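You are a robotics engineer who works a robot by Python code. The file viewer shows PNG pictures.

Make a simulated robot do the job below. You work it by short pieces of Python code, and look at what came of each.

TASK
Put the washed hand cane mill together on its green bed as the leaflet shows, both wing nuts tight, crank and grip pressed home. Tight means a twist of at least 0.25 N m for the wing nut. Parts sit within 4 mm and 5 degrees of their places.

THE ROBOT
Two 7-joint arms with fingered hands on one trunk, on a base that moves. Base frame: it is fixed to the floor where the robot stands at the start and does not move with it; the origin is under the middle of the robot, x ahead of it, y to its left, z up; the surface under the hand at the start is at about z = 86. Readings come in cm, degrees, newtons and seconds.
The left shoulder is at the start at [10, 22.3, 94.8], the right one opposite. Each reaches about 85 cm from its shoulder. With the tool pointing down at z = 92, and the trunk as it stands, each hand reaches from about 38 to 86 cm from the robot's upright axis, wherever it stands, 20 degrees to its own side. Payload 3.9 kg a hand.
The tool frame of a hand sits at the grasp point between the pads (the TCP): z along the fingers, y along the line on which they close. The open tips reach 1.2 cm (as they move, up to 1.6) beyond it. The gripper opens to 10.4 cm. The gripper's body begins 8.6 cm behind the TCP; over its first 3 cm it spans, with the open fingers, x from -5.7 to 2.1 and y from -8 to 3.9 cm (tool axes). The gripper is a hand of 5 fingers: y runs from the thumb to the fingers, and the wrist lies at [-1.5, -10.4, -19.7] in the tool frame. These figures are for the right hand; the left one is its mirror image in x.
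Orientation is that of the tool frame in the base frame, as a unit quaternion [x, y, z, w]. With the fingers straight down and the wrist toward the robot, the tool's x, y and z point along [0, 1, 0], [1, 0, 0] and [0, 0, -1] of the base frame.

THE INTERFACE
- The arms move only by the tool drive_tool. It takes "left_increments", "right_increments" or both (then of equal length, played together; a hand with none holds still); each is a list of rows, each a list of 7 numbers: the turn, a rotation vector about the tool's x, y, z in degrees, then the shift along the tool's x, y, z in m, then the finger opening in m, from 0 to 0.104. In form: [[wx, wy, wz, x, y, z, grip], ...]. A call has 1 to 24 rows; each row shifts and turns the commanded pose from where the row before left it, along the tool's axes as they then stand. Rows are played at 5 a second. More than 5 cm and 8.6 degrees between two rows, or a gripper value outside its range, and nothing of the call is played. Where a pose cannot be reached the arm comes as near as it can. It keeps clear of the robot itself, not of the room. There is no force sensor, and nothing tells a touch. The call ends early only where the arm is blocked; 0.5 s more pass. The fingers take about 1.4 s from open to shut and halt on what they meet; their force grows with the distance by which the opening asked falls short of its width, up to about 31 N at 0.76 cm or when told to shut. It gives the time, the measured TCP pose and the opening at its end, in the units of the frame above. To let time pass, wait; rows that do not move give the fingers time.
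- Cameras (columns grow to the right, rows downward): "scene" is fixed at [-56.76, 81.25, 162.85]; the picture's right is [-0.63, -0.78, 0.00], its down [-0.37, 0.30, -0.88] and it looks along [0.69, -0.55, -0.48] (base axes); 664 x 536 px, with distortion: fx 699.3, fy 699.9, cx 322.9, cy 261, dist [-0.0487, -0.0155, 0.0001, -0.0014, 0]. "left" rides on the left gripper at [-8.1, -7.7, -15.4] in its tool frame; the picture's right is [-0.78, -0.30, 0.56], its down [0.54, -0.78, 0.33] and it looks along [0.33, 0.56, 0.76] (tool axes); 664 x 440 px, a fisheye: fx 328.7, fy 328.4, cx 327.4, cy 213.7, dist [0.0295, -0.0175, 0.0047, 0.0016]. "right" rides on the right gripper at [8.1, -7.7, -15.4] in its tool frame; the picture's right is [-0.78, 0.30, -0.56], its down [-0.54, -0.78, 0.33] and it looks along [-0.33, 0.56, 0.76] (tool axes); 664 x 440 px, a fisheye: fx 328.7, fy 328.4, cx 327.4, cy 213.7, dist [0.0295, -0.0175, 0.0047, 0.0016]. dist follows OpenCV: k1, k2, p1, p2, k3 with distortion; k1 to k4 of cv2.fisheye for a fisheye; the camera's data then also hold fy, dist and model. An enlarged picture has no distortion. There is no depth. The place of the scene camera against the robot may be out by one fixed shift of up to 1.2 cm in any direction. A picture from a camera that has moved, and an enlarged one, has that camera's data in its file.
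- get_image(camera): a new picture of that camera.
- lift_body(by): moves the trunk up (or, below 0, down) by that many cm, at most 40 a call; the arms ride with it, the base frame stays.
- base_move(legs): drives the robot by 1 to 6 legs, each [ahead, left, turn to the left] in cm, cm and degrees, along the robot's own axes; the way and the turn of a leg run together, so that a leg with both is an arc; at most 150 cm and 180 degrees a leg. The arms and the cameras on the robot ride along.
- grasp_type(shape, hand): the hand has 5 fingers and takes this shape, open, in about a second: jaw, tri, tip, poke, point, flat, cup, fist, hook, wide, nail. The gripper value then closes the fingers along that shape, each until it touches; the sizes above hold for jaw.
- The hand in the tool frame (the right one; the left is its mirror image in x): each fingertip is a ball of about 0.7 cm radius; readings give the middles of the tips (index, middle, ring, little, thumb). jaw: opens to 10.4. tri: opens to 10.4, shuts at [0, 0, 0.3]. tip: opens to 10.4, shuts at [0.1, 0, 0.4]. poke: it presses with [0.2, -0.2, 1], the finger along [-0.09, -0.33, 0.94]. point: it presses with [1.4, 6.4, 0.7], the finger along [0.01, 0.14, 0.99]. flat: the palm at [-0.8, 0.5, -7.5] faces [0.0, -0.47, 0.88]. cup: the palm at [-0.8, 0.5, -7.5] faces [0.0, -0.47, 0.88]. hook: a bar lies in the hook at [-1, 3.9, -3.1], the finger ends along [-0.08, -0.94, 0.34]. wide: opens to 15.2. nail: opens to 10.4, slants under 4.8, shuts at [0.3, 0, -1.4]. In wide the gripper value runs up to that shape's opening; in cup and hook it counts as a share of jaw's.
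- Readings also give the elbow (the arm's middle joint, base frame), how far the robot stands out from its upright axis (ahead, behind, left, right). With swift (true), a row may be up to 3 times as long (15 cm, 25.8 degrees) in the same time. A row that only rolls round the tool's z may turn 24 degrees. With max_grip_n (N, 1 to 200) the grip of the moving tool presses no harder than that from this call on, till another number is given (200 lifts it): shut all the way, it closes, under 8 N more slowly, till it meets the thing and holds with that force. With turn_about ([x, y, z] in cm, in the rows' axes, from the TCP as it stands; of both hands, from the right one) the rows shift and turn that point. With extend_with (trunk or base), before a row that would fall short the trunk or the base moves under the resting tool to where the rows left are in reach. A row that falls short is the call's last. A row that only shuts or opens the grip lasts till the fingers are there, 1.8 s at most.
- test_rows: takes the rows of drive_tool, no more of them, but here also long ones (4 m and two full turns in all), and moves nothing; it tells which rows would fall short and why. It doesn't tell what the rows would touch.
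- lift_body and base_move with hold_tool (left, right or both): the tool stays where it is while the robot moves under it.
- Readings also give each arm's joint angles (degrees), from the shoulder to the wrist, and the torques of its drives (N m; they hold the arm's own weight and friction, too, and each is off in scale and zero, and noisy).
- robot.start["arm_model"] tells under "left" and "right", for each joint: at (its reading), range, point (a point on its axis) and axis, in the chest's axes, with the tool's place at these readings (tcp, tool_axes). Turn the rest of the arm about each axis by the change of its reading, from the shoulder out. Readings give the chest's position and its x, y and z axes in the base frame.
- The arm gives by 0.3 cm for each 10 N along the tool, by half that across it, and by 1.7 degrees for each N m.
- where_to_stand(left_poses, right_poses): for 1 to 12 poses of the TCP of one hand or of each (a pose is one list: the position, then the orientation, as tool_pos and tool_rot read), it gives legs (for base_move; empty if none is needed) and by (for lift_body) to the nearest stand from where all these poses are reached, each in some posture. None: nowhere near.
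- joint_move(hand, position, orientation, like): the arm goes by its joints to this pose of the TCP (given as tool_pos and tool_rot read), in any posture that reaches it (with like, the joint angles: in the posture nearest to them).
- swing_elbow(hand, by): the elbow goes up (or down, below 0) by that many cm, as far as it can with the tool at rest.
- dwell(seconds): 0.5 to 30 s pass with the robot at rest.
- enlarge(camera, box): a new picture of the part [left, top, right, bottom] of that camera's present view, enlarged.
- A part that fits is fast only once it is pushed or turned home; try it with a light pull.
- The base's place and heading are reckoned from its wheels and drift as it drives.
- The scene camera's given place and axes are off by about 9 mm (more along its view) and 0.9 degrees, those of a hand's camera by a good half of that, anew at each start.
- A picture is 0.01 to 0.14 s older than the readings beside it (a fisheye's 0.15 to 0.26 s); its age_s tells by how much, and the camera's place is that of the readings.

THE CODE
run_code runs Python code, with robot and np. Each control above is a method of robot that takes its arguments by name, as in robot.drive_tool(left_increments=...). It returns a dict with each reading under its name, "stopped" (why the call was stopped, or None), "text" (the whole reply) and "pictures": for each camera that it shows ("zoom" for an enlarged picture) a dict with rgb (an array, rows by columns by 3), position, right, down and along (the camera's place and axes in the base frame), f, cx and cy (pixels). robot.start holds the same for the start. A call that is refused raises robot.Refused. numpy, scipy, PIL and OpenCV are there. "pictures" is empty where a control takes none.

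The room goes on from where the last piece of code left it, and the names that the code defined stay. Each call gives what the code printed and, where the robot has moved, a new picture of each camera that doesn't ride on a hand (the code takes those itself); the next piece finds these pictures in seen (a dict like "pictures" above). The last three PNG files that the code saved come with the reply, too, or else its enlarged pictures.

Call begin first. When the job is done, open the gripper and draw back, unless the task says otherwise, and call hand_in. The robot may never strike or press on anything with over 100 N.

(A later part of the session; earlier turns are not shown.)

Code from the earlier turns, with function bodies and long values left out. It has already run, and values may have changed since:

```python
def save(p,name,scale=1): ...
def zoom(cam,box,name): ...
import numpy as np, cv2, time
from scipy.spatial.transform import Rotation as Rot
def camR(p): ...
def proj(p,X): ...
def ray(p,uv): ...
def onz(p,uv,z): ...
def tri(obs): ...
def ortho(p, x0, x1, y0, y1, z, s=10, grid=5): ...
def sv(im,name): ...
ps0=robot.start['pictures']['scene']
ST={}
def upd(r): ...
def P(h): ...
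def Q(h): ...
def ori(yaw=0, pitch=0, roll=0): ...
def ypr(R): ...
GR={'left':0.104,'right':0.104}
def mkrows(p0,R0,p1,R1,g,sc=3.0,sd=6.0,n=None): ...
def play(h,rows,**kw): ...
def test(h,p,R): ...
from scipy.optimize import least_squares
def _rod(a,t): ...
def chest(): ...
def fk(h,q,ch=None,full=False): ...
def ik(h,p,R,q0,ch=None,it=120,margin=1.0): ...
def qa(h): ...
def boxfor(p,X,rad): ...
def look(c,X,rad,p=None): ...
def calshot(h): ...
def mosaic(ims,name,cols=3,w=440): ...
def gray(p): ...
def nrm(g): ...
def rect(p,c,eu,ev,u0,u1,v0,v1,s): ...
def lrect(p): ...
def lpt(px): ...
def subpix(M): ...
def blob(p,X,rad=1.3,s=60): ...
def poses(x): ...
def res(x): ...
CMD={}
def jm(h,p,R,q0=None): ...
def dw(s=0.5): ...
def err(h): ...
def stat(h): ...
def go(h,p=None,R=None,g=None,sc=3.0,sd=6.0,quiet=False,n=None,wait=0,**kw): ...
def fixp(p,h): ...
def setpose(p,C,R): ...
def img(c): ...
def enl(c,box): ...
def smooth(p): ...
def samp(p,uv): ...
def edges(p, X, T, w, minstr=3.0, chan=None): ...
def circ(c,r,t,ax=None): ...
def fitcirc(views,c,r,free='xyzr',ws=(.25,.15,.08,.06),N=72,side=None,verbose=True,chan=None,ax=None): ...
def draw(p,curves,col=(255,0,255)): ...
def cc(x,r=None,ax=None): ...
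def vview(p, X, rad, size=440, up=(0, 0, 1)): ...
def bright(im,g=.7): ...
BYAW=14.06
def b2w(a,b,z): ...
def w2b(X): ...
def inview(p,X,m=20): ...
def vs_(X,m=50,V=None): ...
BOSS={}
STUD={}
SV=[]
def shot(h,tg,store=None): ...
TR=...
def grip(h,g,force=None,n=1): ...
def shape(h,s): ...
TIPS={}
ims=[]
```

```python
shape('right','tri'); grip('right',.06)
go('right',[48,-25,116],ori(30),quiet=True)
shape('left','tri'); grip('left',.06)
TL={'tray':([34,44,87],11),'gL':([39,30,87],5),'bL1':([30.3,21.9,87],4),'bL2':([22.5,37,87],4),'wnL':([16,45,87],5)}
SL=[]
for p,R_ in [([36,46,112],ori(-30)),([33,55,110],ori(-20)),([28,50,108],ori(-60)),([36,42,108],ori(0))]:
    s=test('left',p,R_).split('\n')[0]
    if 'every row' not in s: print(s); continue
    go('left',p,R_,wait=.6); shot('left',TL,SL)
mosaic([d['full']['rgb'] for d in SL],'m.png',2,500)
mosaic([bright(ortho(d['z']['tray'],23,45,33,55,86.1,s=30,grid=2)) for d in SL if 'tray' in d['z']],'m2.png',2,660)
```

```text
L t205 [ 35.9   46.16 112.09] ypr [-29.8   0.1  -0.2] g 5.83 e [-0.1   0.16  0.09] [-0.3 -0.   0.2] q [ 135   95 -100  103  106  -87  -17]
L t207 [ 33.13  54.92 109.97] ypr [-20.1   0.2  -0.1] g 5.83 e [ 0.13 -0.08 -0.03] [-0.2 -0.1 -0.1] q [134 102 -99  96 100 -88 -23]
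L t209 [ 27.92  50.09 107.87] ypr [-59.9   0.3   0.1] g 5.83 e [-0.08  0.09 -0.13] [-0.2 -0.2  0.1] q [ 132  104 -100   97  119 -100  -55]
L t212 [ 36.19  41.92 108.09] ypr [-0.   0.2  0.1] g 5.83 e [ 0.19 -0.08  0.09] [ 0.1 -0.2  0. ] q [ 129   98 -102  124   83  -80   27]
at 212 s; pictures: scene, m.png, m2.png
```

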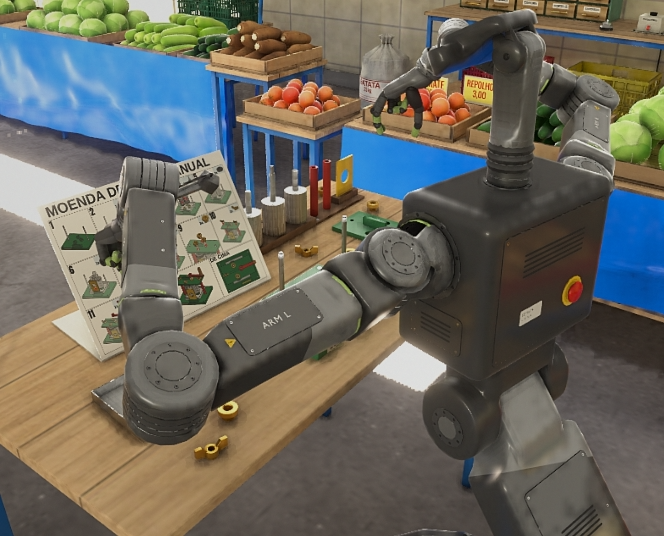

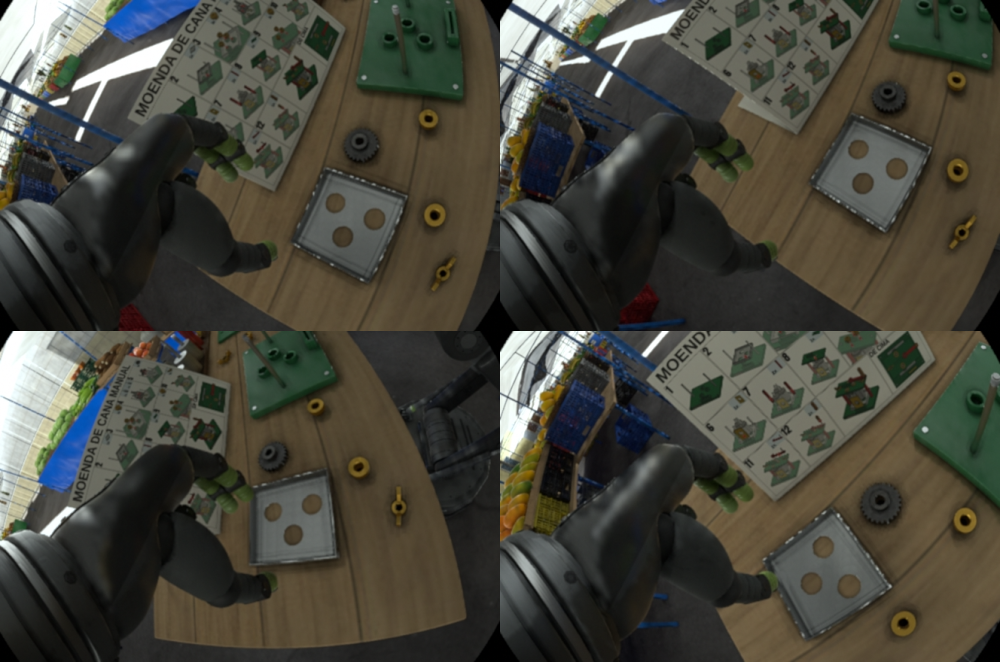

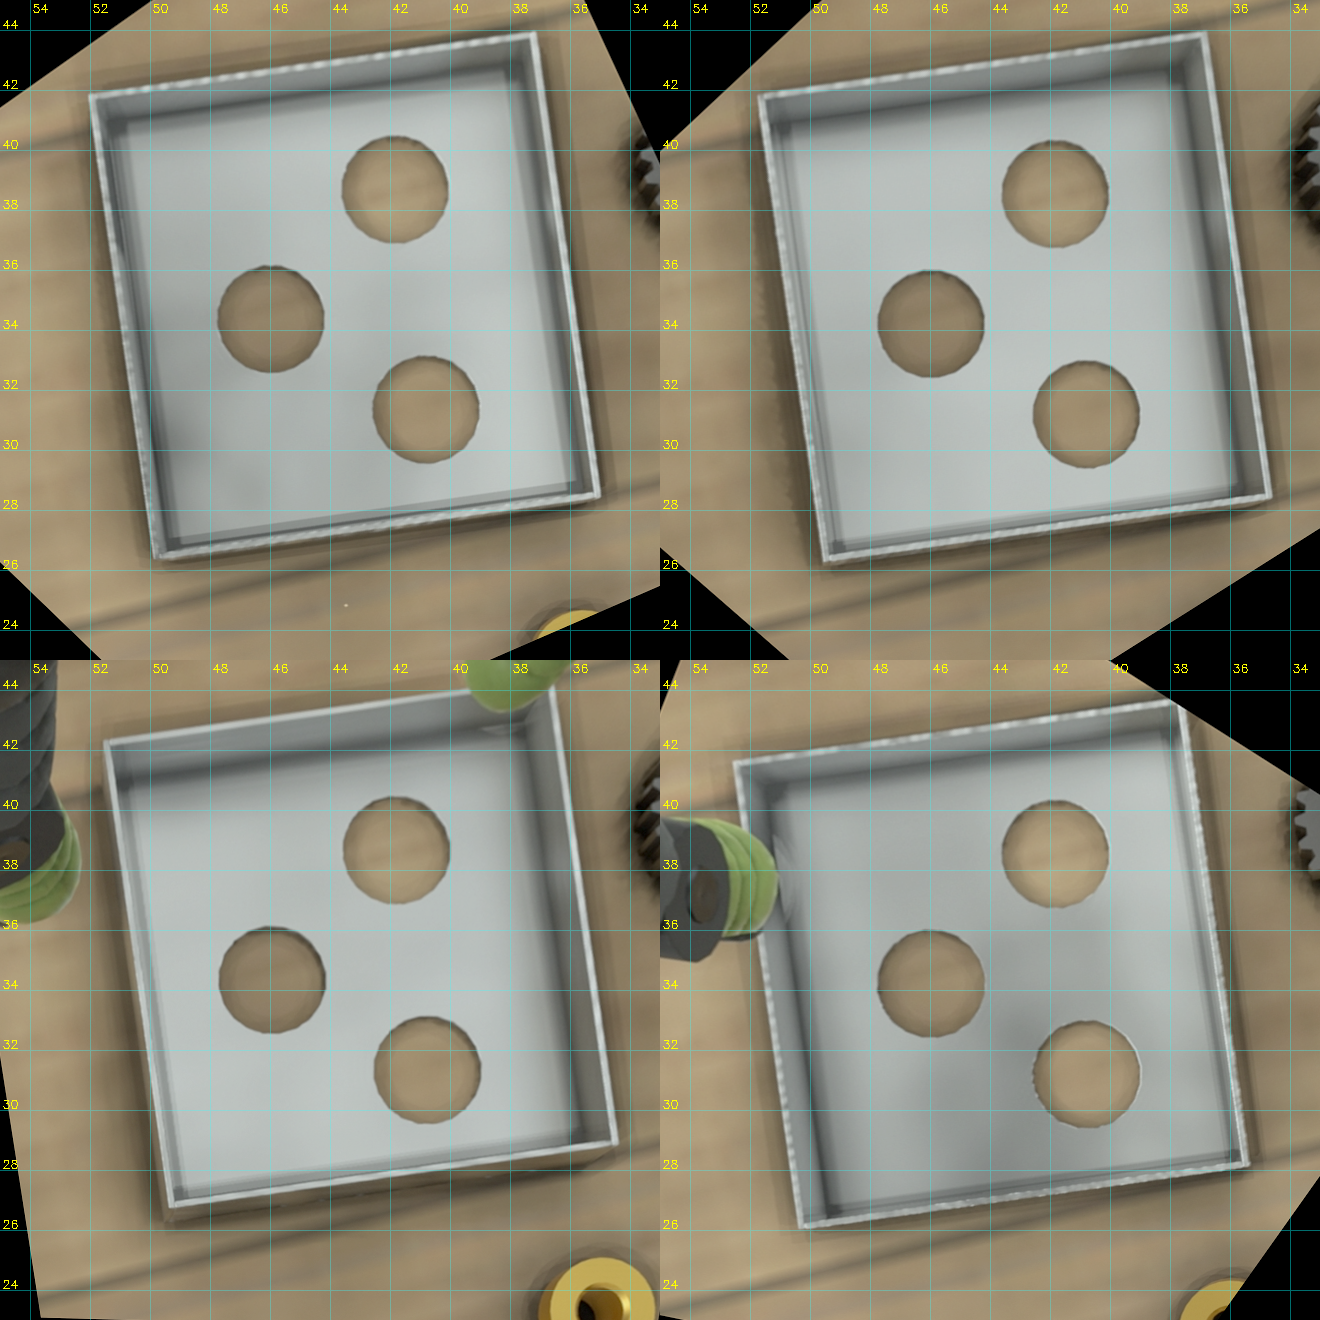

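```python
lib6='''
def fitmodel(views,fn,x0,m=None,ws=(.25,.15,.08,.05),prior=None,verbose=True,mask=None,minstr=3.0):
    x=np.array(x0,float); m=np.ones(len(x),bool) if m is None else np.array(m,bool)
    for w in ws:
        D=[]; X,T=fn(x)
        for p in views:
            e,n,ok,ppc=edges(p,X,T,w,minstr)
            if mask is not None: ok&=mask(p,x,X,T)
            if ok.sum()>3: D.append((p,ok,e[ok],n[ok],ppc[ok]))
        if not D: print('no edges'); return x
        def f(y):
            xx=x.copy(); xx[m]=y; X,_=fn(xx)
            r=np.concatenate([((proj(p,X[ok])-e)*n).sum(1)/ppc for p,ok,e,n,ppc in D])
            c=w/5; r=np.sign(r)*np.sqrt(np.log1p((r/c)**2))*c/.03
            if prior is not None: r=np.r_[r,((xx-np.array(x0))/np.array(prior))[m]]
            return r
        s=least_squares(f,x[m]); x[m]=s.x
    X,_=fn(x); r=np.concatenate([((proj(p,X[ok])-e)*n).sum(1)/ppc for p,ok,e,n,ppc in D])
    if verbose: print('fit',np.round(x,3).tolist(),'inl %.2f'%((abs(r)<.02).sum()/len(X)/len(views)),'med %.3f'%np.median(abs(r)))
    fitmodel.inl=(abs(r)<.02).sum()/len(X)/len(views)
    return x
def seg(a,b,n=20,trim=.05):
    a=np.asarray(a,float); b=np.asarray(b,float); t=np.linspace(trim,1-trim,n)[:,None]; return a+(b-a)*t,np.tile((b-a)/np.linalg.norm(b-a),(n,1))
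def cat(l): return np.vstack([a for a,b in l]),np.vstack([b for a,b in l])
def xf(XT,pos,R): return R.apply(XT[0])+pos,R.apply(XT[1])
def poseR(x): return Rot.from_euler('ZYX',[x[3],x[4],x[5]],degrees=True)
def dots(p,X,col=(255,0,255),g=.75):
    im=np.ascontiguousarray(bright(p['rgb'],g))
    for u in proj(p,X):
        if abs(u).max()<3000: cv2.circle(im,tuple(int(a) for a in np.round(u*16)),14,col,-1,cv2.LINE_AA,4)
    return im
def rect4(a0,a1,b0,b1,z,n=20): 
    c=[[a0,b0,z],[a1,b0,z],[a1,b1,z],[a0,b1,z]]; return cat([seg(c[i],c[(i+1)%4],n) for i in range(4)])
TT=np.arange(48)*2*np.pi/48
def tofn(p,X,T): return np.ones(len(X),bool)
'''
open('lib6.py','w').write(lib6); exec(lib6)
HB=np.array([w2b(BOSS[k])[:2] for k in ('far','near','drive')]); print(HB)
def trayholes(x,r=1.8): return xf(cat([circ([a,b,0],r,TT) for a,b in HB]),x[:3],poseR(x))
TV=[d['z']['tray'] for d in SL]
c=np.array([[38.6,41.8],[31.25,40.8],[34.25,46.0]]).mean(0); o=c-Rot.from_euler('z',187.75,degrees=True).apply(np.r_[HB.mean(0),0])[:2]
for p in TV: fitmodel([p],lambda x:trayholes(x,x[6]),[*o,86.15,187.75,0,0,1.8],[1,1,0,1,0,0,1])
xt=fitmodel(TV,lambda x:trayholes(x,x[6]),[*o,86.15,187.75,0,0,1.8],[1,1,1,1,0,0,1])
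Rt=poseR(xt)
ims=[]
for p in TV[:3]:
    ims.append(bright(rect(p,xt[:3]+[0,0,1.9],-Rt.apply([0,1,0]),-Rt.apply([1,0,0]),-10,10,-10,10,25)))
mosaic(ims,'m.png',3,500)
shape('left','wide'); grip('left',.152); dw(); print(ST['left_grip_width'],ST['left_fingertips'])
grip('left',.14); dw(); print(ST['left_grip_width'],ST['left_fingertips']); grip('left',.152)
q=qa('left')
for p_,R_ in [([33,44,100],ori(60)),([33,44,88],ori(98)),([33,44,88],ori(98,0,15)),([33,44,88],ori(98,0,-15)),([35,35,112],ori(60)),([40,10,112],ori(-30)),([41,4,92],ori(-76))]:
    q,e,m,el=ik('left',p_,R_,q); print(p_,ypr(R_),np.round(q),round(e,2),round(m),np.round(el),R_.apply([1.5,-10.4,-19.7]))
```

```text
[[ 4.54  2.2 ]
 [-2.85  2.2 ]
 [ 0.84 -2.5 ]]
fit [35.529, 43.61, 86.15, 187.993, 0.0, 0.0, 1.79] inl 0.97 med 0.006
fit [35.368, 43.61, 86.15, 188.026, 0.0, 0.0, 1.791] inl 0.94 med 0.006
fit [35.492, 43.576, 86.15, 188.021, 0.0, 0.0, 1.793] inl 0.96 med 0.007
fit [35.379, 43.589, 86.15, 188.01, 0.0, 0.0, 1.793] inl 0.91 med 0.009
fit [35.382, 43.6, 86.118, 188.003, 0.0, 0.0, 1.794] inl 0.49 med 0.011
15.14 [[-0.6, 8.18, -1.39], [1.08, 8.28, -1.32], [2.74, 8.26, -1.74], [4.58, 7.76, -3.81], [0.06, -8.3, -1.43]]
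14.09 [[-0.57, 7.55, -1.01], [1.04, 7.65, -0.84], [2.63, 7.79, -1.25], [4.43, 7.15, -3.11], [-0.03, -7.81, -0.94]]
[33, 44, 100] [60. -0.  0.] [  80.   91.  -73.  135.   57. -101.   99.] 0.0 9 [  3.  55. 118.] [-6.5  -8.26 19.7 ]
[33, 44, 88] [98. -0.  0.] [  75.   76.  -90.  121.   56. -108.  143.] 0.0 7 [ 11.  54. 114.] [ -0.04 -10.51  19.7 ]
[33, 44, 88] [98. -0. 15.] [  91.   69. -107.  110.   69. -110.  135.] 0.0 5 [ 15.  52. 116.] [ 5.06 -9.79 19.42]
[33, 44, 88] [ 98.  -0. -15.] [  54.   81.  -73.  131.   42. -104.  153.] 0.0 11 [  8.  54. 113.] [ -5.04 -11.21  18.64]
[35, 35, 112] [60. -0.  0.] [ 137.   68. -109.  130.   83. -114.  111.] 0.06 1 [ 12.  52. 127.] [-6.5  -8.26 19.7 ]
[40, 10, 112] [-30.  -0.   0.] [110.  47. -81. 123.  85. -77.  49.] 0.0 21 [ 24.  45. 125.] [-8.26  6.5  19.7 ]
[41, 4, 92] [-76.  -0.   0.] [ 72.  40. -75. 111.  81. -60.  -9.] 0.0 33 [ 27.  42. 109.] [-1.06 10.45 19.7 ]
at 216 s; pictures: scene, m.png
```

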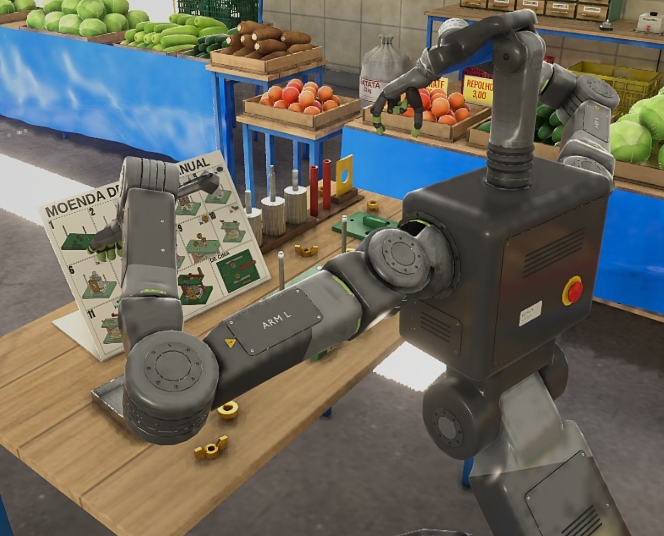

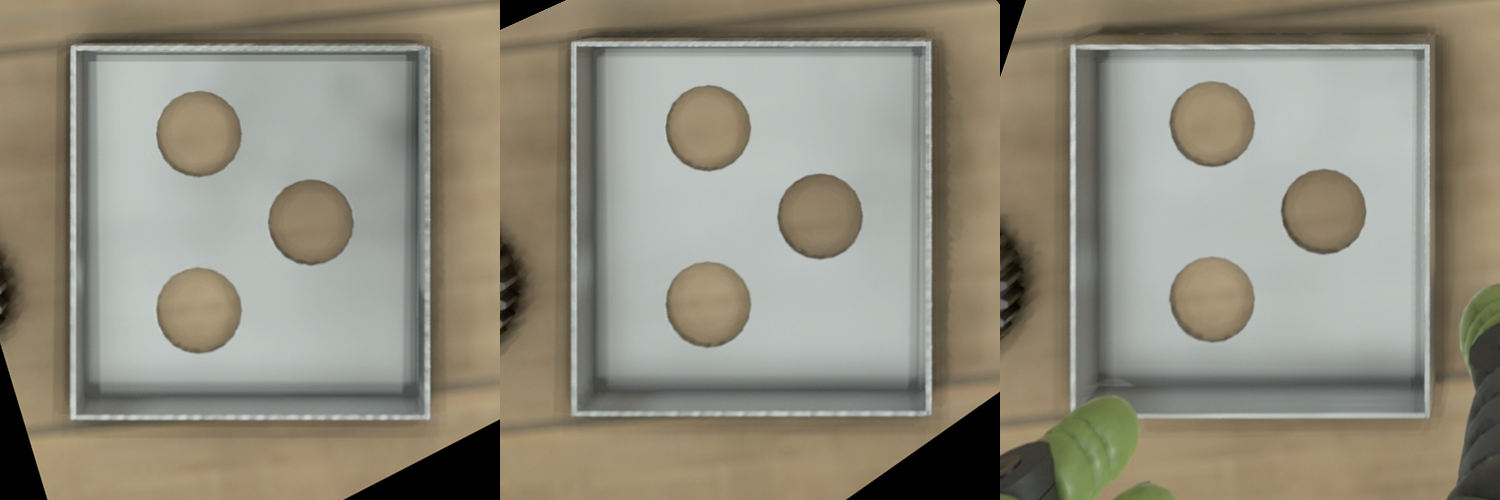

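```python
CAMT={}
for h in ('left','right'):
    d=[c for c in (SL if h=='left' else SV)][-1]; p=d['full']
    CAMT[h]=(d['Q'].inv().apply(p['position']-d['P']),d['Q'].inv().apply(camR(p)))
    print(h,CAMT[h])
def camat(h,p,R):
    Rc=R.apply(CAMT[h][1]); return {'position':np.asarray(p)+R.apply(CAMT[h][0]),'right':Rc[0],'down':Rc[1],'along':Rc[2],'f':328.7,'fy':328.4,'cx':327.4,'cy':213.7,'dist':np.array([0.0295,-0.0175,0.0047,0.0016]),'model':'fisheye'}
def aim(h,cpos,tgt,pix=None,zmin=108,show=True):
    if pix is None: pix=(190,190) if h=='right' else (465,190)
    vt=ray(camat(h,np.zeros(3),Rot.identity()),np.array(pix,float)); vw=np.asarray(tgt,float)-cpos; vw/=np.linalg.norm(vw)
    R0=Rot.align_vectors([vw],[vt])[0]; out=[]
    for a in range(0,360,15):
        R=Rot.from_rotvec(vw*np.radians(a))*R0; p=np.asarray(cpos)-R.apply(CAMT[h][0])
        if p[2]<zmin or R.apply([0,0,1])[2]>.3: continue
        q,e,m,el=ik(h,p,R,qa(h),it=70)
        if e<.05 and m>6: out.append((np.degrees((CMD[h][1].inv()*R).magnitude())-min(m,25),p,R,q,m))
    out.sort(key=lambda o:o[0])
    if show:
        for o in out[:3]: print('aim',o[1],ypr(o[2]),np.round(o[3]),round(o[4]))
    return out[0][1:3] if out else None
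go('left',[38,30,114],ori(-30),quiet=True)
go('left',b2w(2,0,116),ori(BYAW-90,0,-10))
a=aim('right',[42,-35,128],[39,12,126]); print(test('right',*a))
```

```text
left (array([ -8.02,  -7.96, -15.57]), array([[-0.77, -0.3 ,  0.56],
       [ 0.54, -0.78,  0.33],
       [ 0.34,  0.56,  0.76]]))
right (array([  8.25,  -7.51, -15.4 ]), array([[-0.78,  0.3 , -0.56],
       [-0.54, -0.77,  0.33],
       [-0.33,  0.56,  0.76]]))
L t221 [ 41.15   4.53 115.92] ypr [-76.   -0.2 -10. ] g 15.17 e [ 0.18 -0.22 -0.08] [ 0.2  0.1 -0. ] q [117  38 -92  96 130 -68 -14]
aim [ 47.34 -18.19 120.89] [39.64 37.23 61.26] [ 55.  35. -10.  82. 125. -80.  -5.] 35
aim [ 48.77 -18.02 122.77] [49.47 48.62 47.87] [ 60.  32.  -9.  77. 124. -83. -19.] 32
aim [ 45.47 -18.37 119.45] [34.05 24.66 70.81] [ 50.  40. -11.  88. 126. -77.   9.] 38
every row is in reach
right fingertips at the last pose, as now bent (base frame): [[48.7, -15.6, 123.7], [49.9, -15.6, 122.4], [50.3, -23.0, 121.0], [51.3, -23.7, 120.4], [44.7, -19.5, 118.6]]
at 221 s; pictures: scene
```

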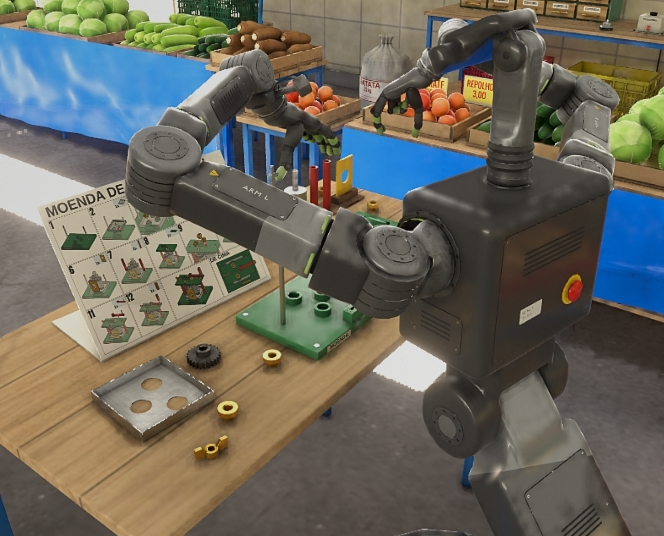

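```python
print(ik('right',*a,qa('right')))
go('right',*a,wait=.6); print(ST['right_elbow'])
X=P('left')+[-2,6,12]
z=look('right',X,16); v=vview(z,X,16,660)
dz=116-88.1
cur=[np.array([STUD['L']+[0,0,dz-16],STUD['L']+[0,0,dz]]),np.array([STUD['R']+[0,0,dz-16],STUD['R']+[0,0,dz+.6]])]
v['rgb']=bright(v['rgb'])
z2=look('scene',X,16); v2=vview(z2,X,16,660); v2['rgb']=bright(v2['rgb'])
mosaic([draw(v,cur),draw(v2,cur)],'m.png',2,660)
```

```text
(array([ 54.35,  29.92,  -2.75,  82.03, 118.34, -85.13,  -1.86]), 4.55480626992838e-14, 29.86577018583253, array([ 25.68, -38.66, 101.39]))
R t225 [ 47.27 -18.13 120.88] ypr [39.6 36.8 61.2] g 5.9 e [-0.07  0.06 -0.01] [-0.3  0.3 -0.1] q [ 71  56 -49  83 158 -64 -24]
[20.62, -48.59, 111.33]
at 225 s; pictures: scene, m.png
```

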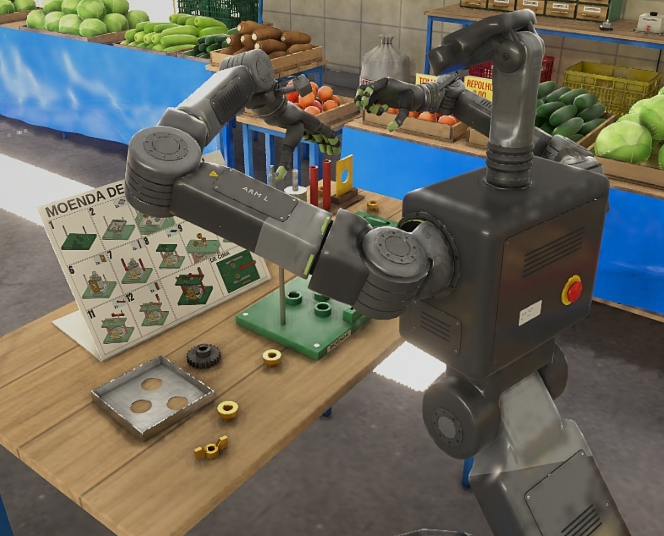

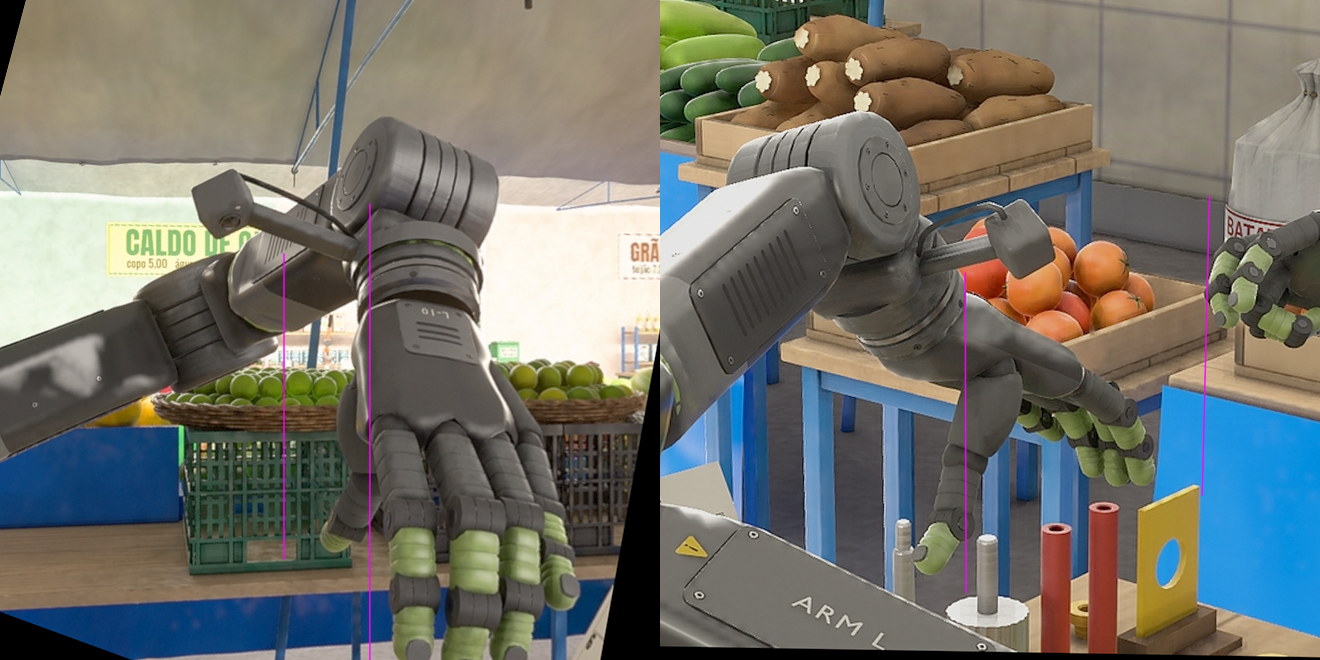

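```python
lib7='''
def testp(h,wps):
    p0,R0=CMD[h]; rows=[]
    for p,R in wps:
        rows+=mkrows(p0,R0,p,R,GR[h],n=1); p0,R0=np.asarray(p,float),R
    return robot.test_rows(**{h+'_increments':rows})['text'].split('\\n')[0]
def path(h,wps,sc=3.0,sd=6.0,wait=0,quiet=False,**kw):
    s=testp(h,wps)
    if 'every row' not in s: raise RuntimeError(s)
    for p,R in wps:
        r=go(h,p,R,sc=sc,sd=sd,quiet=True,**kw)
        if r.get('stopped'): stat(h); raise RuntimeError('stopped')
    if wait: dw(wait)
    if not quiet: stat(h)
def tips(h): return P(h)+Q(h).apply(np.array(ST[h+'_fingertips']))
'''
open('lib7.py','w').write(lib7); exec(lib7)
TO=np.array([35.44,43.6,0]); TRot=Rot.from_euler('z',188.0,degrees=True)
pg=TO+TRot.apply([2.0,0,0]); Rg=ori(98,0,-10)
path('left',[([38,30,114],ori(-40,0,-10)),([35,43,104],ori(0,0,-10)),(pg+[0,0,96],ori(50,0,-10)),(pg+[0,0,92],Rg)],wait=.6)
print(ST['left_elbow']); print(TRot.inv().apply(tips('left')-TO))
p=img('left'); z=look('left',TO+[0,0,87],12,p)
x=fitmodel([z],trayholes,[35.44,43.6,86.12,188,0,0],[1,1,0,1,0,0])
mosaic([bright(p['rgb']),dots(z,trayholes(x)[0])],'m.png',2,600)
```

```text
L t234 [33.31 43.11 91.74] ypr [97.8  0.2 -9.8] g 15.17 e [-0.15 -0.21 -0.26] [ 0.2  0.2 -0.2] q [ 100   80 -110  131   56 -108  151]
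[10.06, 54.31, 116.85]
[[ 1.78 -7.96 93.17]
 [ 3.44 -8.2  92.83]
 [ 5.12 -8.22 92.96]
 [ 7.33 -7.6  94.62]
 [ 2.46  8.55 93.14]]
fit [35.321, 43.596, 86.12, 190.351, 0.0, 0.0] inl 0.08 med 0.017
at 234 s; pictures: scene, m.png
```

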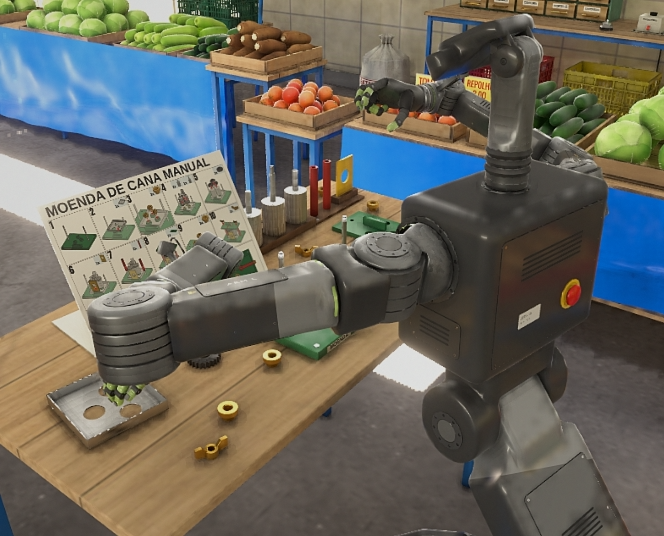

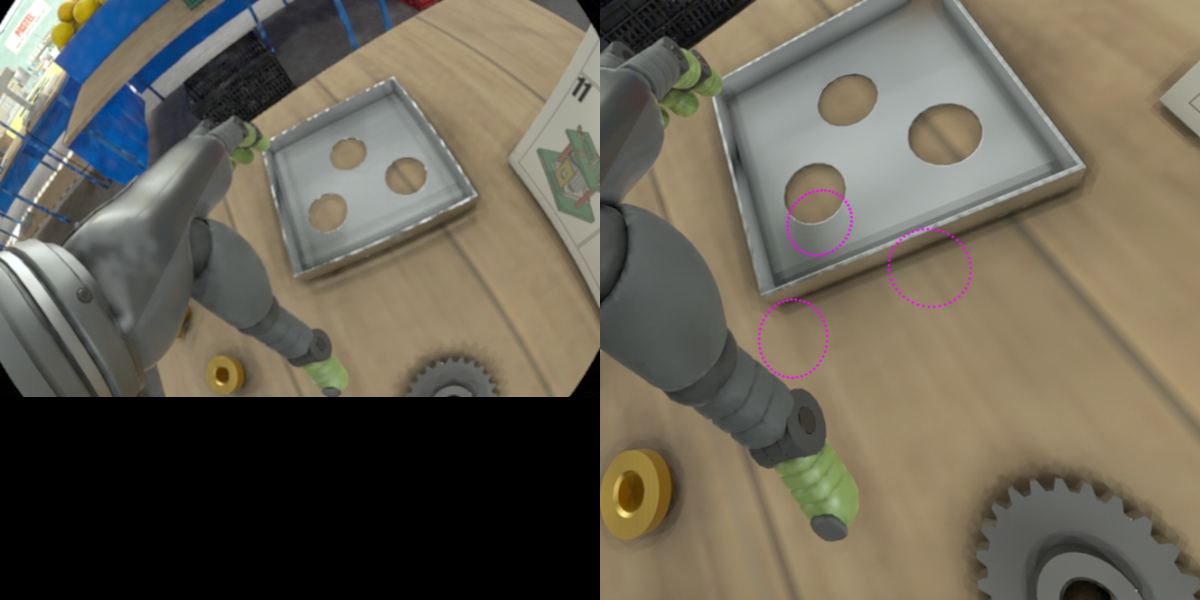

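```python
z=look('left',[35,52,87],12,p)
hc=onz(p,np.array([[327,212],[347,153],[405,175]])*664/600,86.12); print(hc)
def rigid2(A,B):
    a=A-A.mean(0); b=B-B.mean(0); th=np.arctan2((a[:,0]*b[:,1]-a[:,1]*b[:,0]).sum(),(a*b).sum())
    R=Rot.from_euler('z',th); return B.mean(0)-R.apply(np.r_[A.mean(0),0])[:2],np.degrees(th)
o,th=rigid2(HB,hc[[0,2,1],:2]); print(o,th)
x=fitmodel([z],trayholes,[*o,86.12,th,0,0],[1,1,0,1,0,0])
d0=ps0['rgb']; ps=img('scene')
mosaic([dots(z,trayholes(x)[0]),bright(ortho(p,10,55,20,70,86.1,s=13))],'m.png',2,600)
```

```text
[[34.18 47.73 86.12]
 [37.53 52.76 86.12]
 [41.58 48.28 86.12]]
[38.55 50.28] -175.75235545418101
fit [38.615, 50.157, 86.12, -176.027, 0.0, 0.0] inl 0.87 med 0.009
at 234 s; pictures: m.png
```

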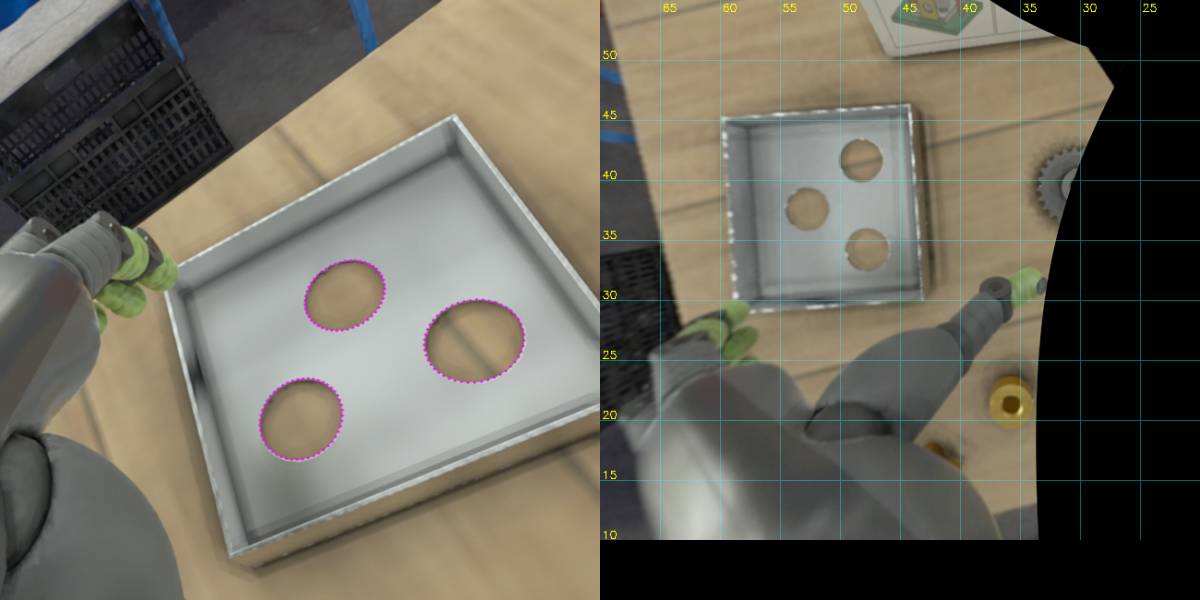

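```python
def settle(h,p,R=None,tol=.08,it=3,**kw):
    # nudge the command until the reading is at p
    p=np.asarray(p,float)
    for i in range(it):
        e=P(h)-p
        if np.linalg.norm(e)<tol: break
        go(h,CMD[h][0]-e*.9,R,quiet=True,wait=.5,**kw)
TO=np.r_[x[:2],0]; TRot=Rot.from_euler('z',x[3],degrees=True)
pg=TO+TRot.apply([2.0,0,0]); Rg=ori(x[3]+360-90,0,-10)
path('left',[(pg+[0,0,91],Rg)],wait=.6)
p=img('left'); z=look('left',TO+[0,0,87],12,p)
x=fitmodel([z],trayholes,x,[1,1,0,1,0,0])
TO=np.r_[x[:2],0]; TRot=Rot.from_euler('z',x[3],degrees=True)
pg=TO+TRot.apply([2.0,0,0]); Rg=ori(x[3]+360-90,0,-10)
path('left',[(pg+[0,0,88.2],Rg)],wait=.6); settle('left',pg+[0,0,88.2])
stat('left'); print(TRot.inv().apply(tips('left')-TO))
p=img('left'); z=look('left',TO+[0,0,87],12,p)
x2=fitmodel([z],trayholes,x,[1,1,0,1,0,0])
mosaic([bright(p['rgb']),dots(z,trayholes(x)[0])],'m.png',2,600)
```

```text
L t236 [36.65 50.03 91.07] ypr [94.2 -0.1 -9.9] g 15.17 e [0.03 0.01 0.07] [-0.1  0.1  0.3] q [  99   84 -111  119   50  -96  135]
fit [38.758, 50.155, 86.12, -175.903, 0.0, 0.0] inl 0.60 med 0.014
L t238 [36.56 50.08 88.33] ypr [94.1 -0.1 -9.9] g 15.17 e [-0.2   0.07  0.13] [-0.1  0.1  0. ] q [  95   83 -112  118   48  -92  138]
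L t241 [36.87 49.99 88.16] ypr [94.1 -0.2 -9.7] g 15.17 e [-0.11 -0.1  -0.08] [-0.3  0.2  0. ] q [  95   82 -112  117   48  -92  138]
[[ 1.52 -8.14 89.52]
 [ 3.19 -8.36 89.18]
 [ 4.86 -8.38 89.31]
 [ 7.06 -7.77 90.97]
 [ 2.15  8.38 89.63]]
fit [38.671, 50.031, 86.12, -175.676, 0.0, 0.0] inl 0.53 med 0.014
at 241 s; pictures: scene, m.png
```

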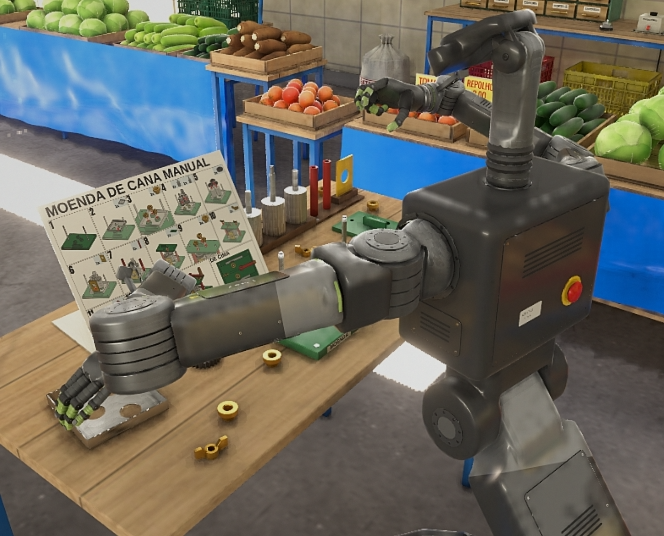

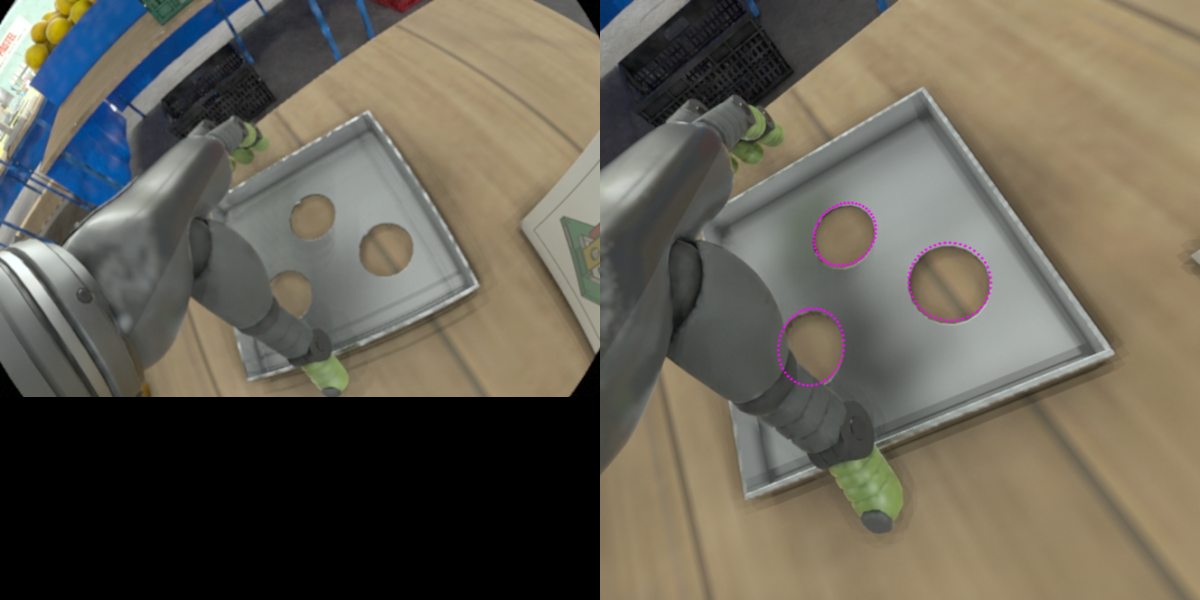

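```python
go('left',CMD['left'][0]+[-.05,-.05,-1.9],sc=.7,wait=.5); print(TRot.inv().apply(tips('left')-TO))
grip('left',.13,force=10); dw(); print(ST['left_grip_width']); print(TRot.inv().apply(tips('left')-TO))
go('left',CMD['left'][0]+[0,0,4],sc=.8,wait=.6); print(TRot.inv().apply(tips('left')-TO))
p=img('left'); z=look('left',TO+[0,0,91],12,p)
def traym(x):
    return xf(cat([circ([a,b,0],1.795,TT) for a,b in HB]+[rect4(-6.66,8.34,-7.2,7.2,1.9,30)]),x[:3],poseR(x))
x3=fitmodel([z],trayholes,[*x2[:2],90.1,x2[3],0,0],ws=(.5,.3,.15,.08,.05))
mosaic([bright(p['rgb']),dots(z,traym(x3)[0])],'m.png',2,600)
```

```text
L t242 [36.88 49.97 86.29] ypr [94.2 -0.2 -9.7] g 15.17 e [-0.05 -0.07 -0.05] [-0.3  0.2  0.1] q [  93   82 -113  116   47  -90  140]
[[ 1.53 -8.12 87.65]
 [ 3.19 -8.34 87.31]
 [ 4.87 -8.36 87.44]
 [ 7.07 -7.74 89.1 ]
 [ 2.14  8.32 87.92]]
14.85
[[ 1.55 -8.01 87.73]
 [ 3.19 -8.14 87.31]
 [ 4.97 -7.88 87.24]
 [ 6.68 -6.97 88.58]
 [ 1.99  8.27 87.82]]
L t246 [36.93 50.07 90.32] ypr [94.1 -0.  -9.9] g 12.87 e [ 0.    0.03 -0.02] [-0.   0.1  0. ] q [  96   83 -109  118   50  -95  136]
[[ 1.4  -7.3  90.9 ]
 [ 2.97 -7.2  90.55]
 [ 4.71 -7.34 90.66]
 [ 6.53 -6.93 92.32]
 [ 1.96  7.14 90.94]]
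fit [38.89, 49.535, 91.418, -175.374, -7.413, 7.589] inl 0.08 med 0.025
at 246 s; pictures: scene, m.png
```

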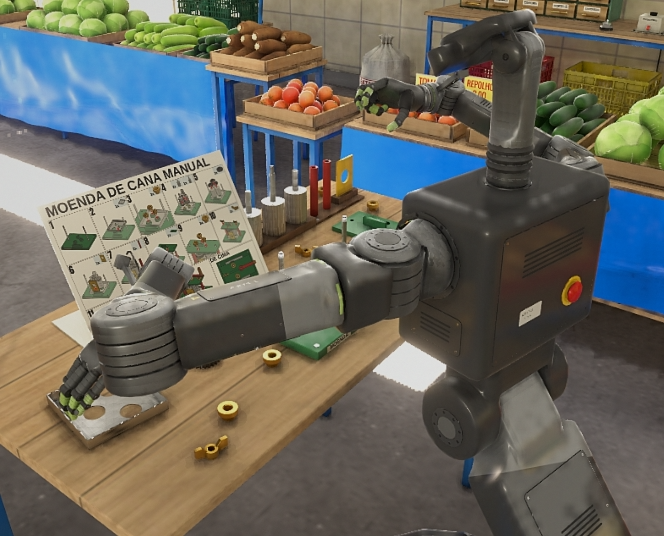

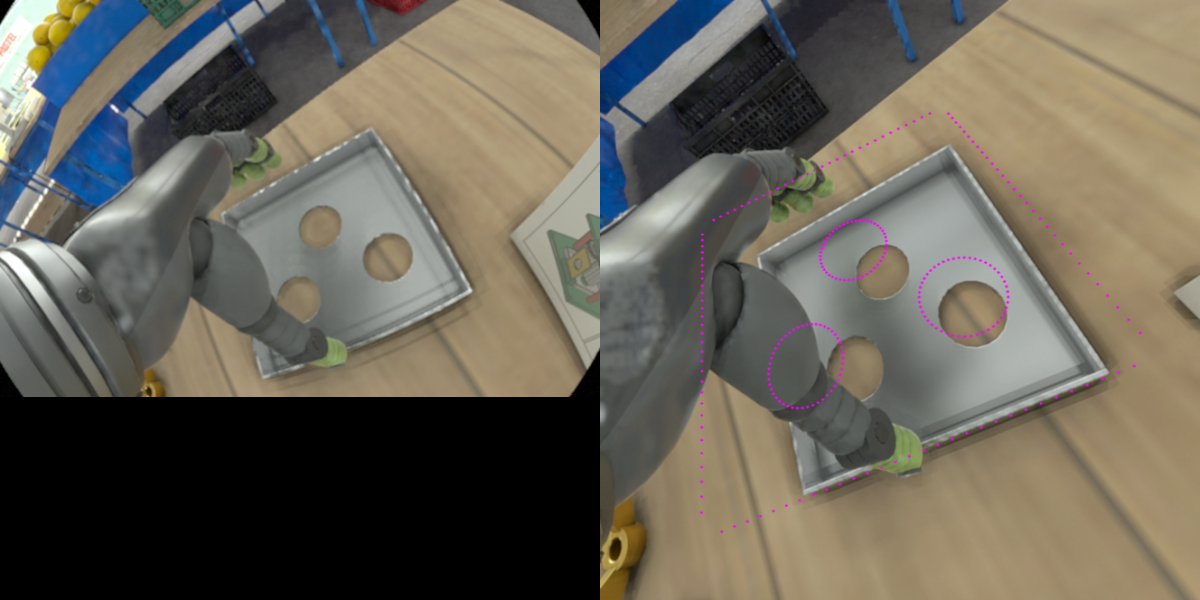

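```python
grip('left',.152); dw()
p=img('left'); z=look('left',TO+[0,0,87],12,p)
x=fitmodel([z],trayholes,x2,[1,1,0,1,0,0],ws=(.5,.3,.15,.08,.05))
TO=np.r_[x[:2],0]; TRot=Rot.from_euler('z',x[3],degrees=True)
pg=TO+TRot.apply([1.3,0,0]); Rg=ori(x[3]+360-90,2,-10)
go('left',pg+[0,0,88.2],Rg,wait=.5); print(TRot.inv().apply(tips('left')-TO))
go('left',pg+[0,0,85.65],sc=.7,wait=.5); print(TRot.inv().apply(tips('left')-TO))
grip('left',.135,force=15); dw(); print(ST['left_grip_width']); print(TRot.inv().apply(tips('left')-TO))
ps=img('scene'); zs=look('scene',TO+[0,0,88],10,ps)
p=img('left'); z=look('left',TO+[0,0,87],12,p)
mosaic([bright(zs['rgb']),dots(z,traym(x)[0])],'m.png',2,600)
```

```text
fit [38.697, 50.136, 86.12, -175.66, 0.0, 0.0] inl 0.59 med 0.013
L t248 [37.47 49.96 88.02] ypr [94.2  1.6 -9.9] g 15.23 e [ 0.07 -0.08 -0.18] [-0.4  0.  -0.2] q [  93   81 -110  116   47  -93  139]
[[ 0.92 -8.09 89.87]
 [ 2.56 -8.18 89.46]
 [ 4.32 -8.26 89.4 ]
 [ 6.21 -7.49 91.02]
 [ 1.6   8.48 89.21]]
L t250 [37.57 49.74 86.21] ypr [ 94.3   0.8 -10.3] g 15.23 e [ 0.17 -0.3   0.56] [-1.2 -0.3 -0. ] q [  96   79 -118  115   47  -89  142]
[[ 0.8  -7.91 87.88]
 [ 2.51 -7.97 87.52]
 [ 4.26 -8.05 87.46]
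 [ 6.16 -7.29 89.07]
 [ 1.33  8.71 87.66]]
15.21
[[ 0.81 -7.9  87.81]
 [ 2.46 -7.91 87.45]
 [ 4.23 -8.12 87.58]
 [ 6.03 -6.9  88.61]
 [ 1.37  8.69 87.67]]
at 252 s; pictures: scene, m.png
```

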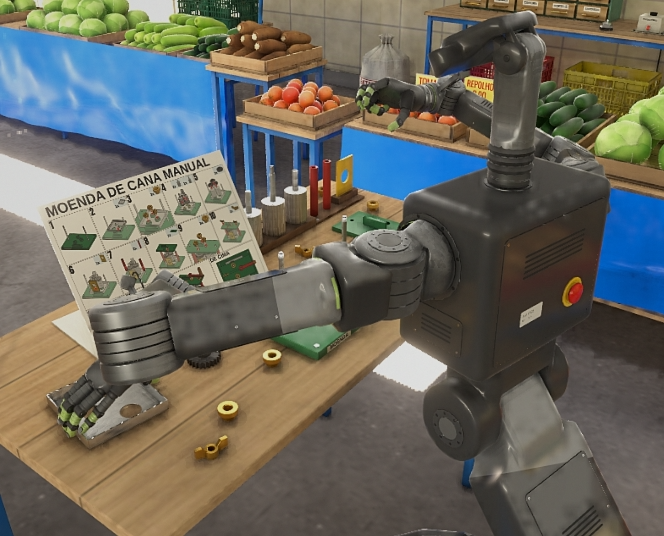

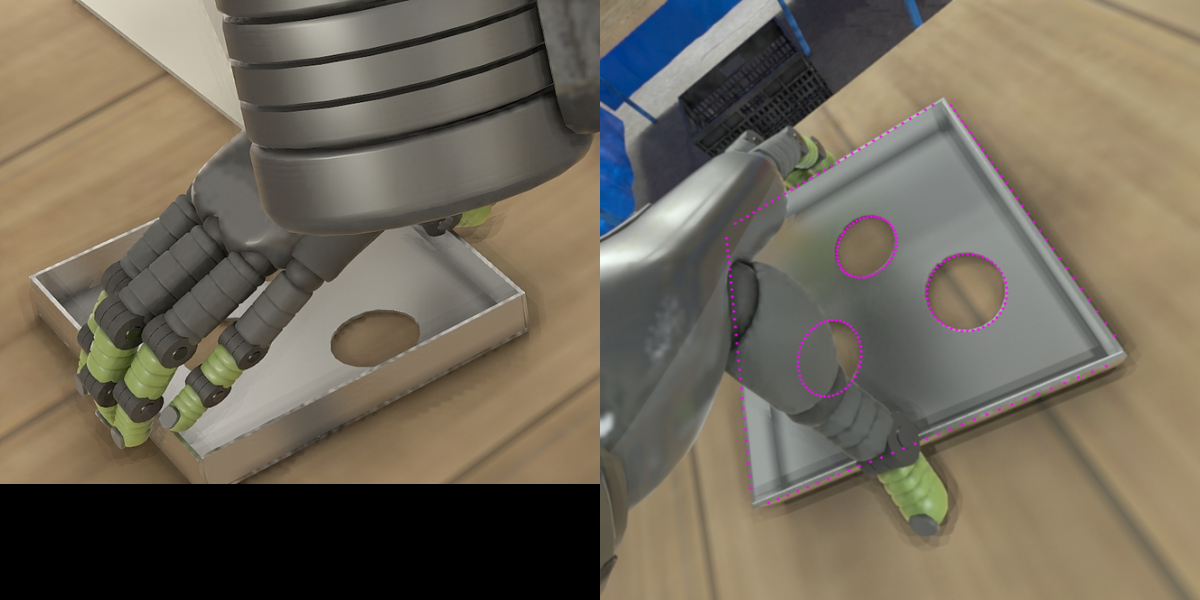

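```python
GR['left']=.152
go('left',CMD['left'][0]+[0,0,1.0],sc=.5,quiet=True)
go('left',CMD['left'][0]+[0,0,9],quiet=True)
shape('left','tri'); grip('left',.03,force=200)
path('left',[([33,50,96],ori(40)),([30.5,49.6,93],ori(4))],wait=.6)
p=img('left'); z=look('left',TO+[0,0,87],12,p)
x=fitmodel([z],trayholes,x,[1,1,0,1,0,0],ws=(.8,.5,.3,.15,.08,.05))
mosaic([bright(p['rgb']),dots(z,traym(x)[0])],'m.png',2,600)
```

```text
L t261 [30.47 49.57 92.95] ypr [ 4.3 -0.   0. ] g 3.07 e [-0.03 -0.03 -0.05] [0.  0.  0.3] q [ 101  116 -104  123   74  -51   16]
fit [38.743, 50.537, 86.12, -175.842, 0.0, 0.0] inl 0.66 med 0.010
at 261 s; pictures: scene, m.png
```

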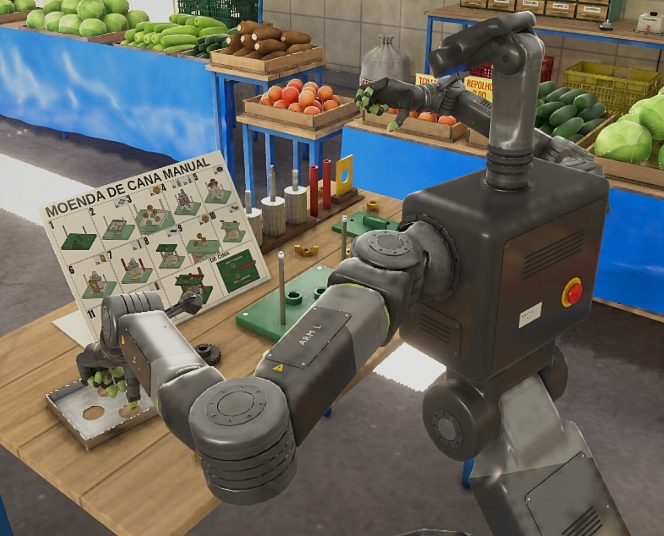

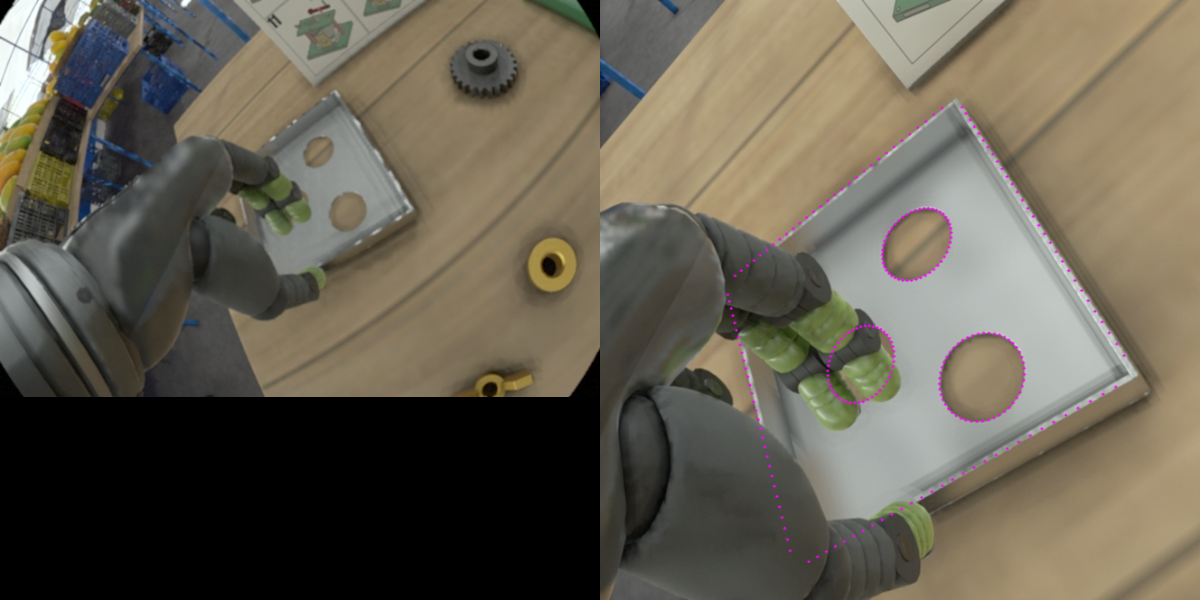

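```python
TO=np.r_[x[:2],0]; TRot=Rot.from_euler('z',x[3],degrees=True)
pg=TO+TRot.apply([8.25,0,0]); Rg=ori(x[3]+180)
go('left',pg+[0,0,90],Rg,quiet=True)
go('left',pg+[0,0,87.45],sc=.8,wait=.5); print(TRot.inv().apply(tips('left')-TO)[[0,1,4]])
grip('left',0); dw(); print(ST['left_grip_width']); print(TRot.inv().apply(tips('left')-TO)[[0,1,4]])
go('left',CMD['left'][0]+[0,0,3],sc=.6,wait=.8); print(ST['left_fingertips'])
ps=img('scene'); zs=look('scene',TO+[0,0,88],10,ps)
p=img('left'); z=look('left',TO+[0,0,88],12,p)
mosaic([bright(zs['rgb']),dots(z,traym([*x[:2],89.12,x[3],0,0])[0])],'m.png',2,600)
```

```text
L t264 [30.59 50.02 87.33] ypr [ 4.3  0.2 -0. ] g 3.12 e [ 0.08  0.08 -0.12] [ 0.  -0.2  0.1] q [  99  114 -114  120   67  -40   19]
[[ 5.91  0.81 86.93]
 [ 5.93 -1.05 86.82]
 [10.45 -0.08 86.96]]
0.35
[[ 7.53  0.64 87.18]
 [ 7.6  -0.88 87.  ]
 [ 8.65  0.   87.24]]
L t269 [30.48 49.99 90.34] ypr [ 4.1  0.2 -0.2] g 0.36 e [-0.03  0.05 -0.11] [-0.2 -0.2 -0. ] q [  98  115 -107  122   71  -45   17]
[[-0.71, 0.94, 0.13], [0.83, 0.48, 0.35], [2.5, -0.48, -6.49], [3.74, -0.54, -7.03], [-0.09, -0.4, 0.1]]
at 269 s; pictures: scene, m.png
```

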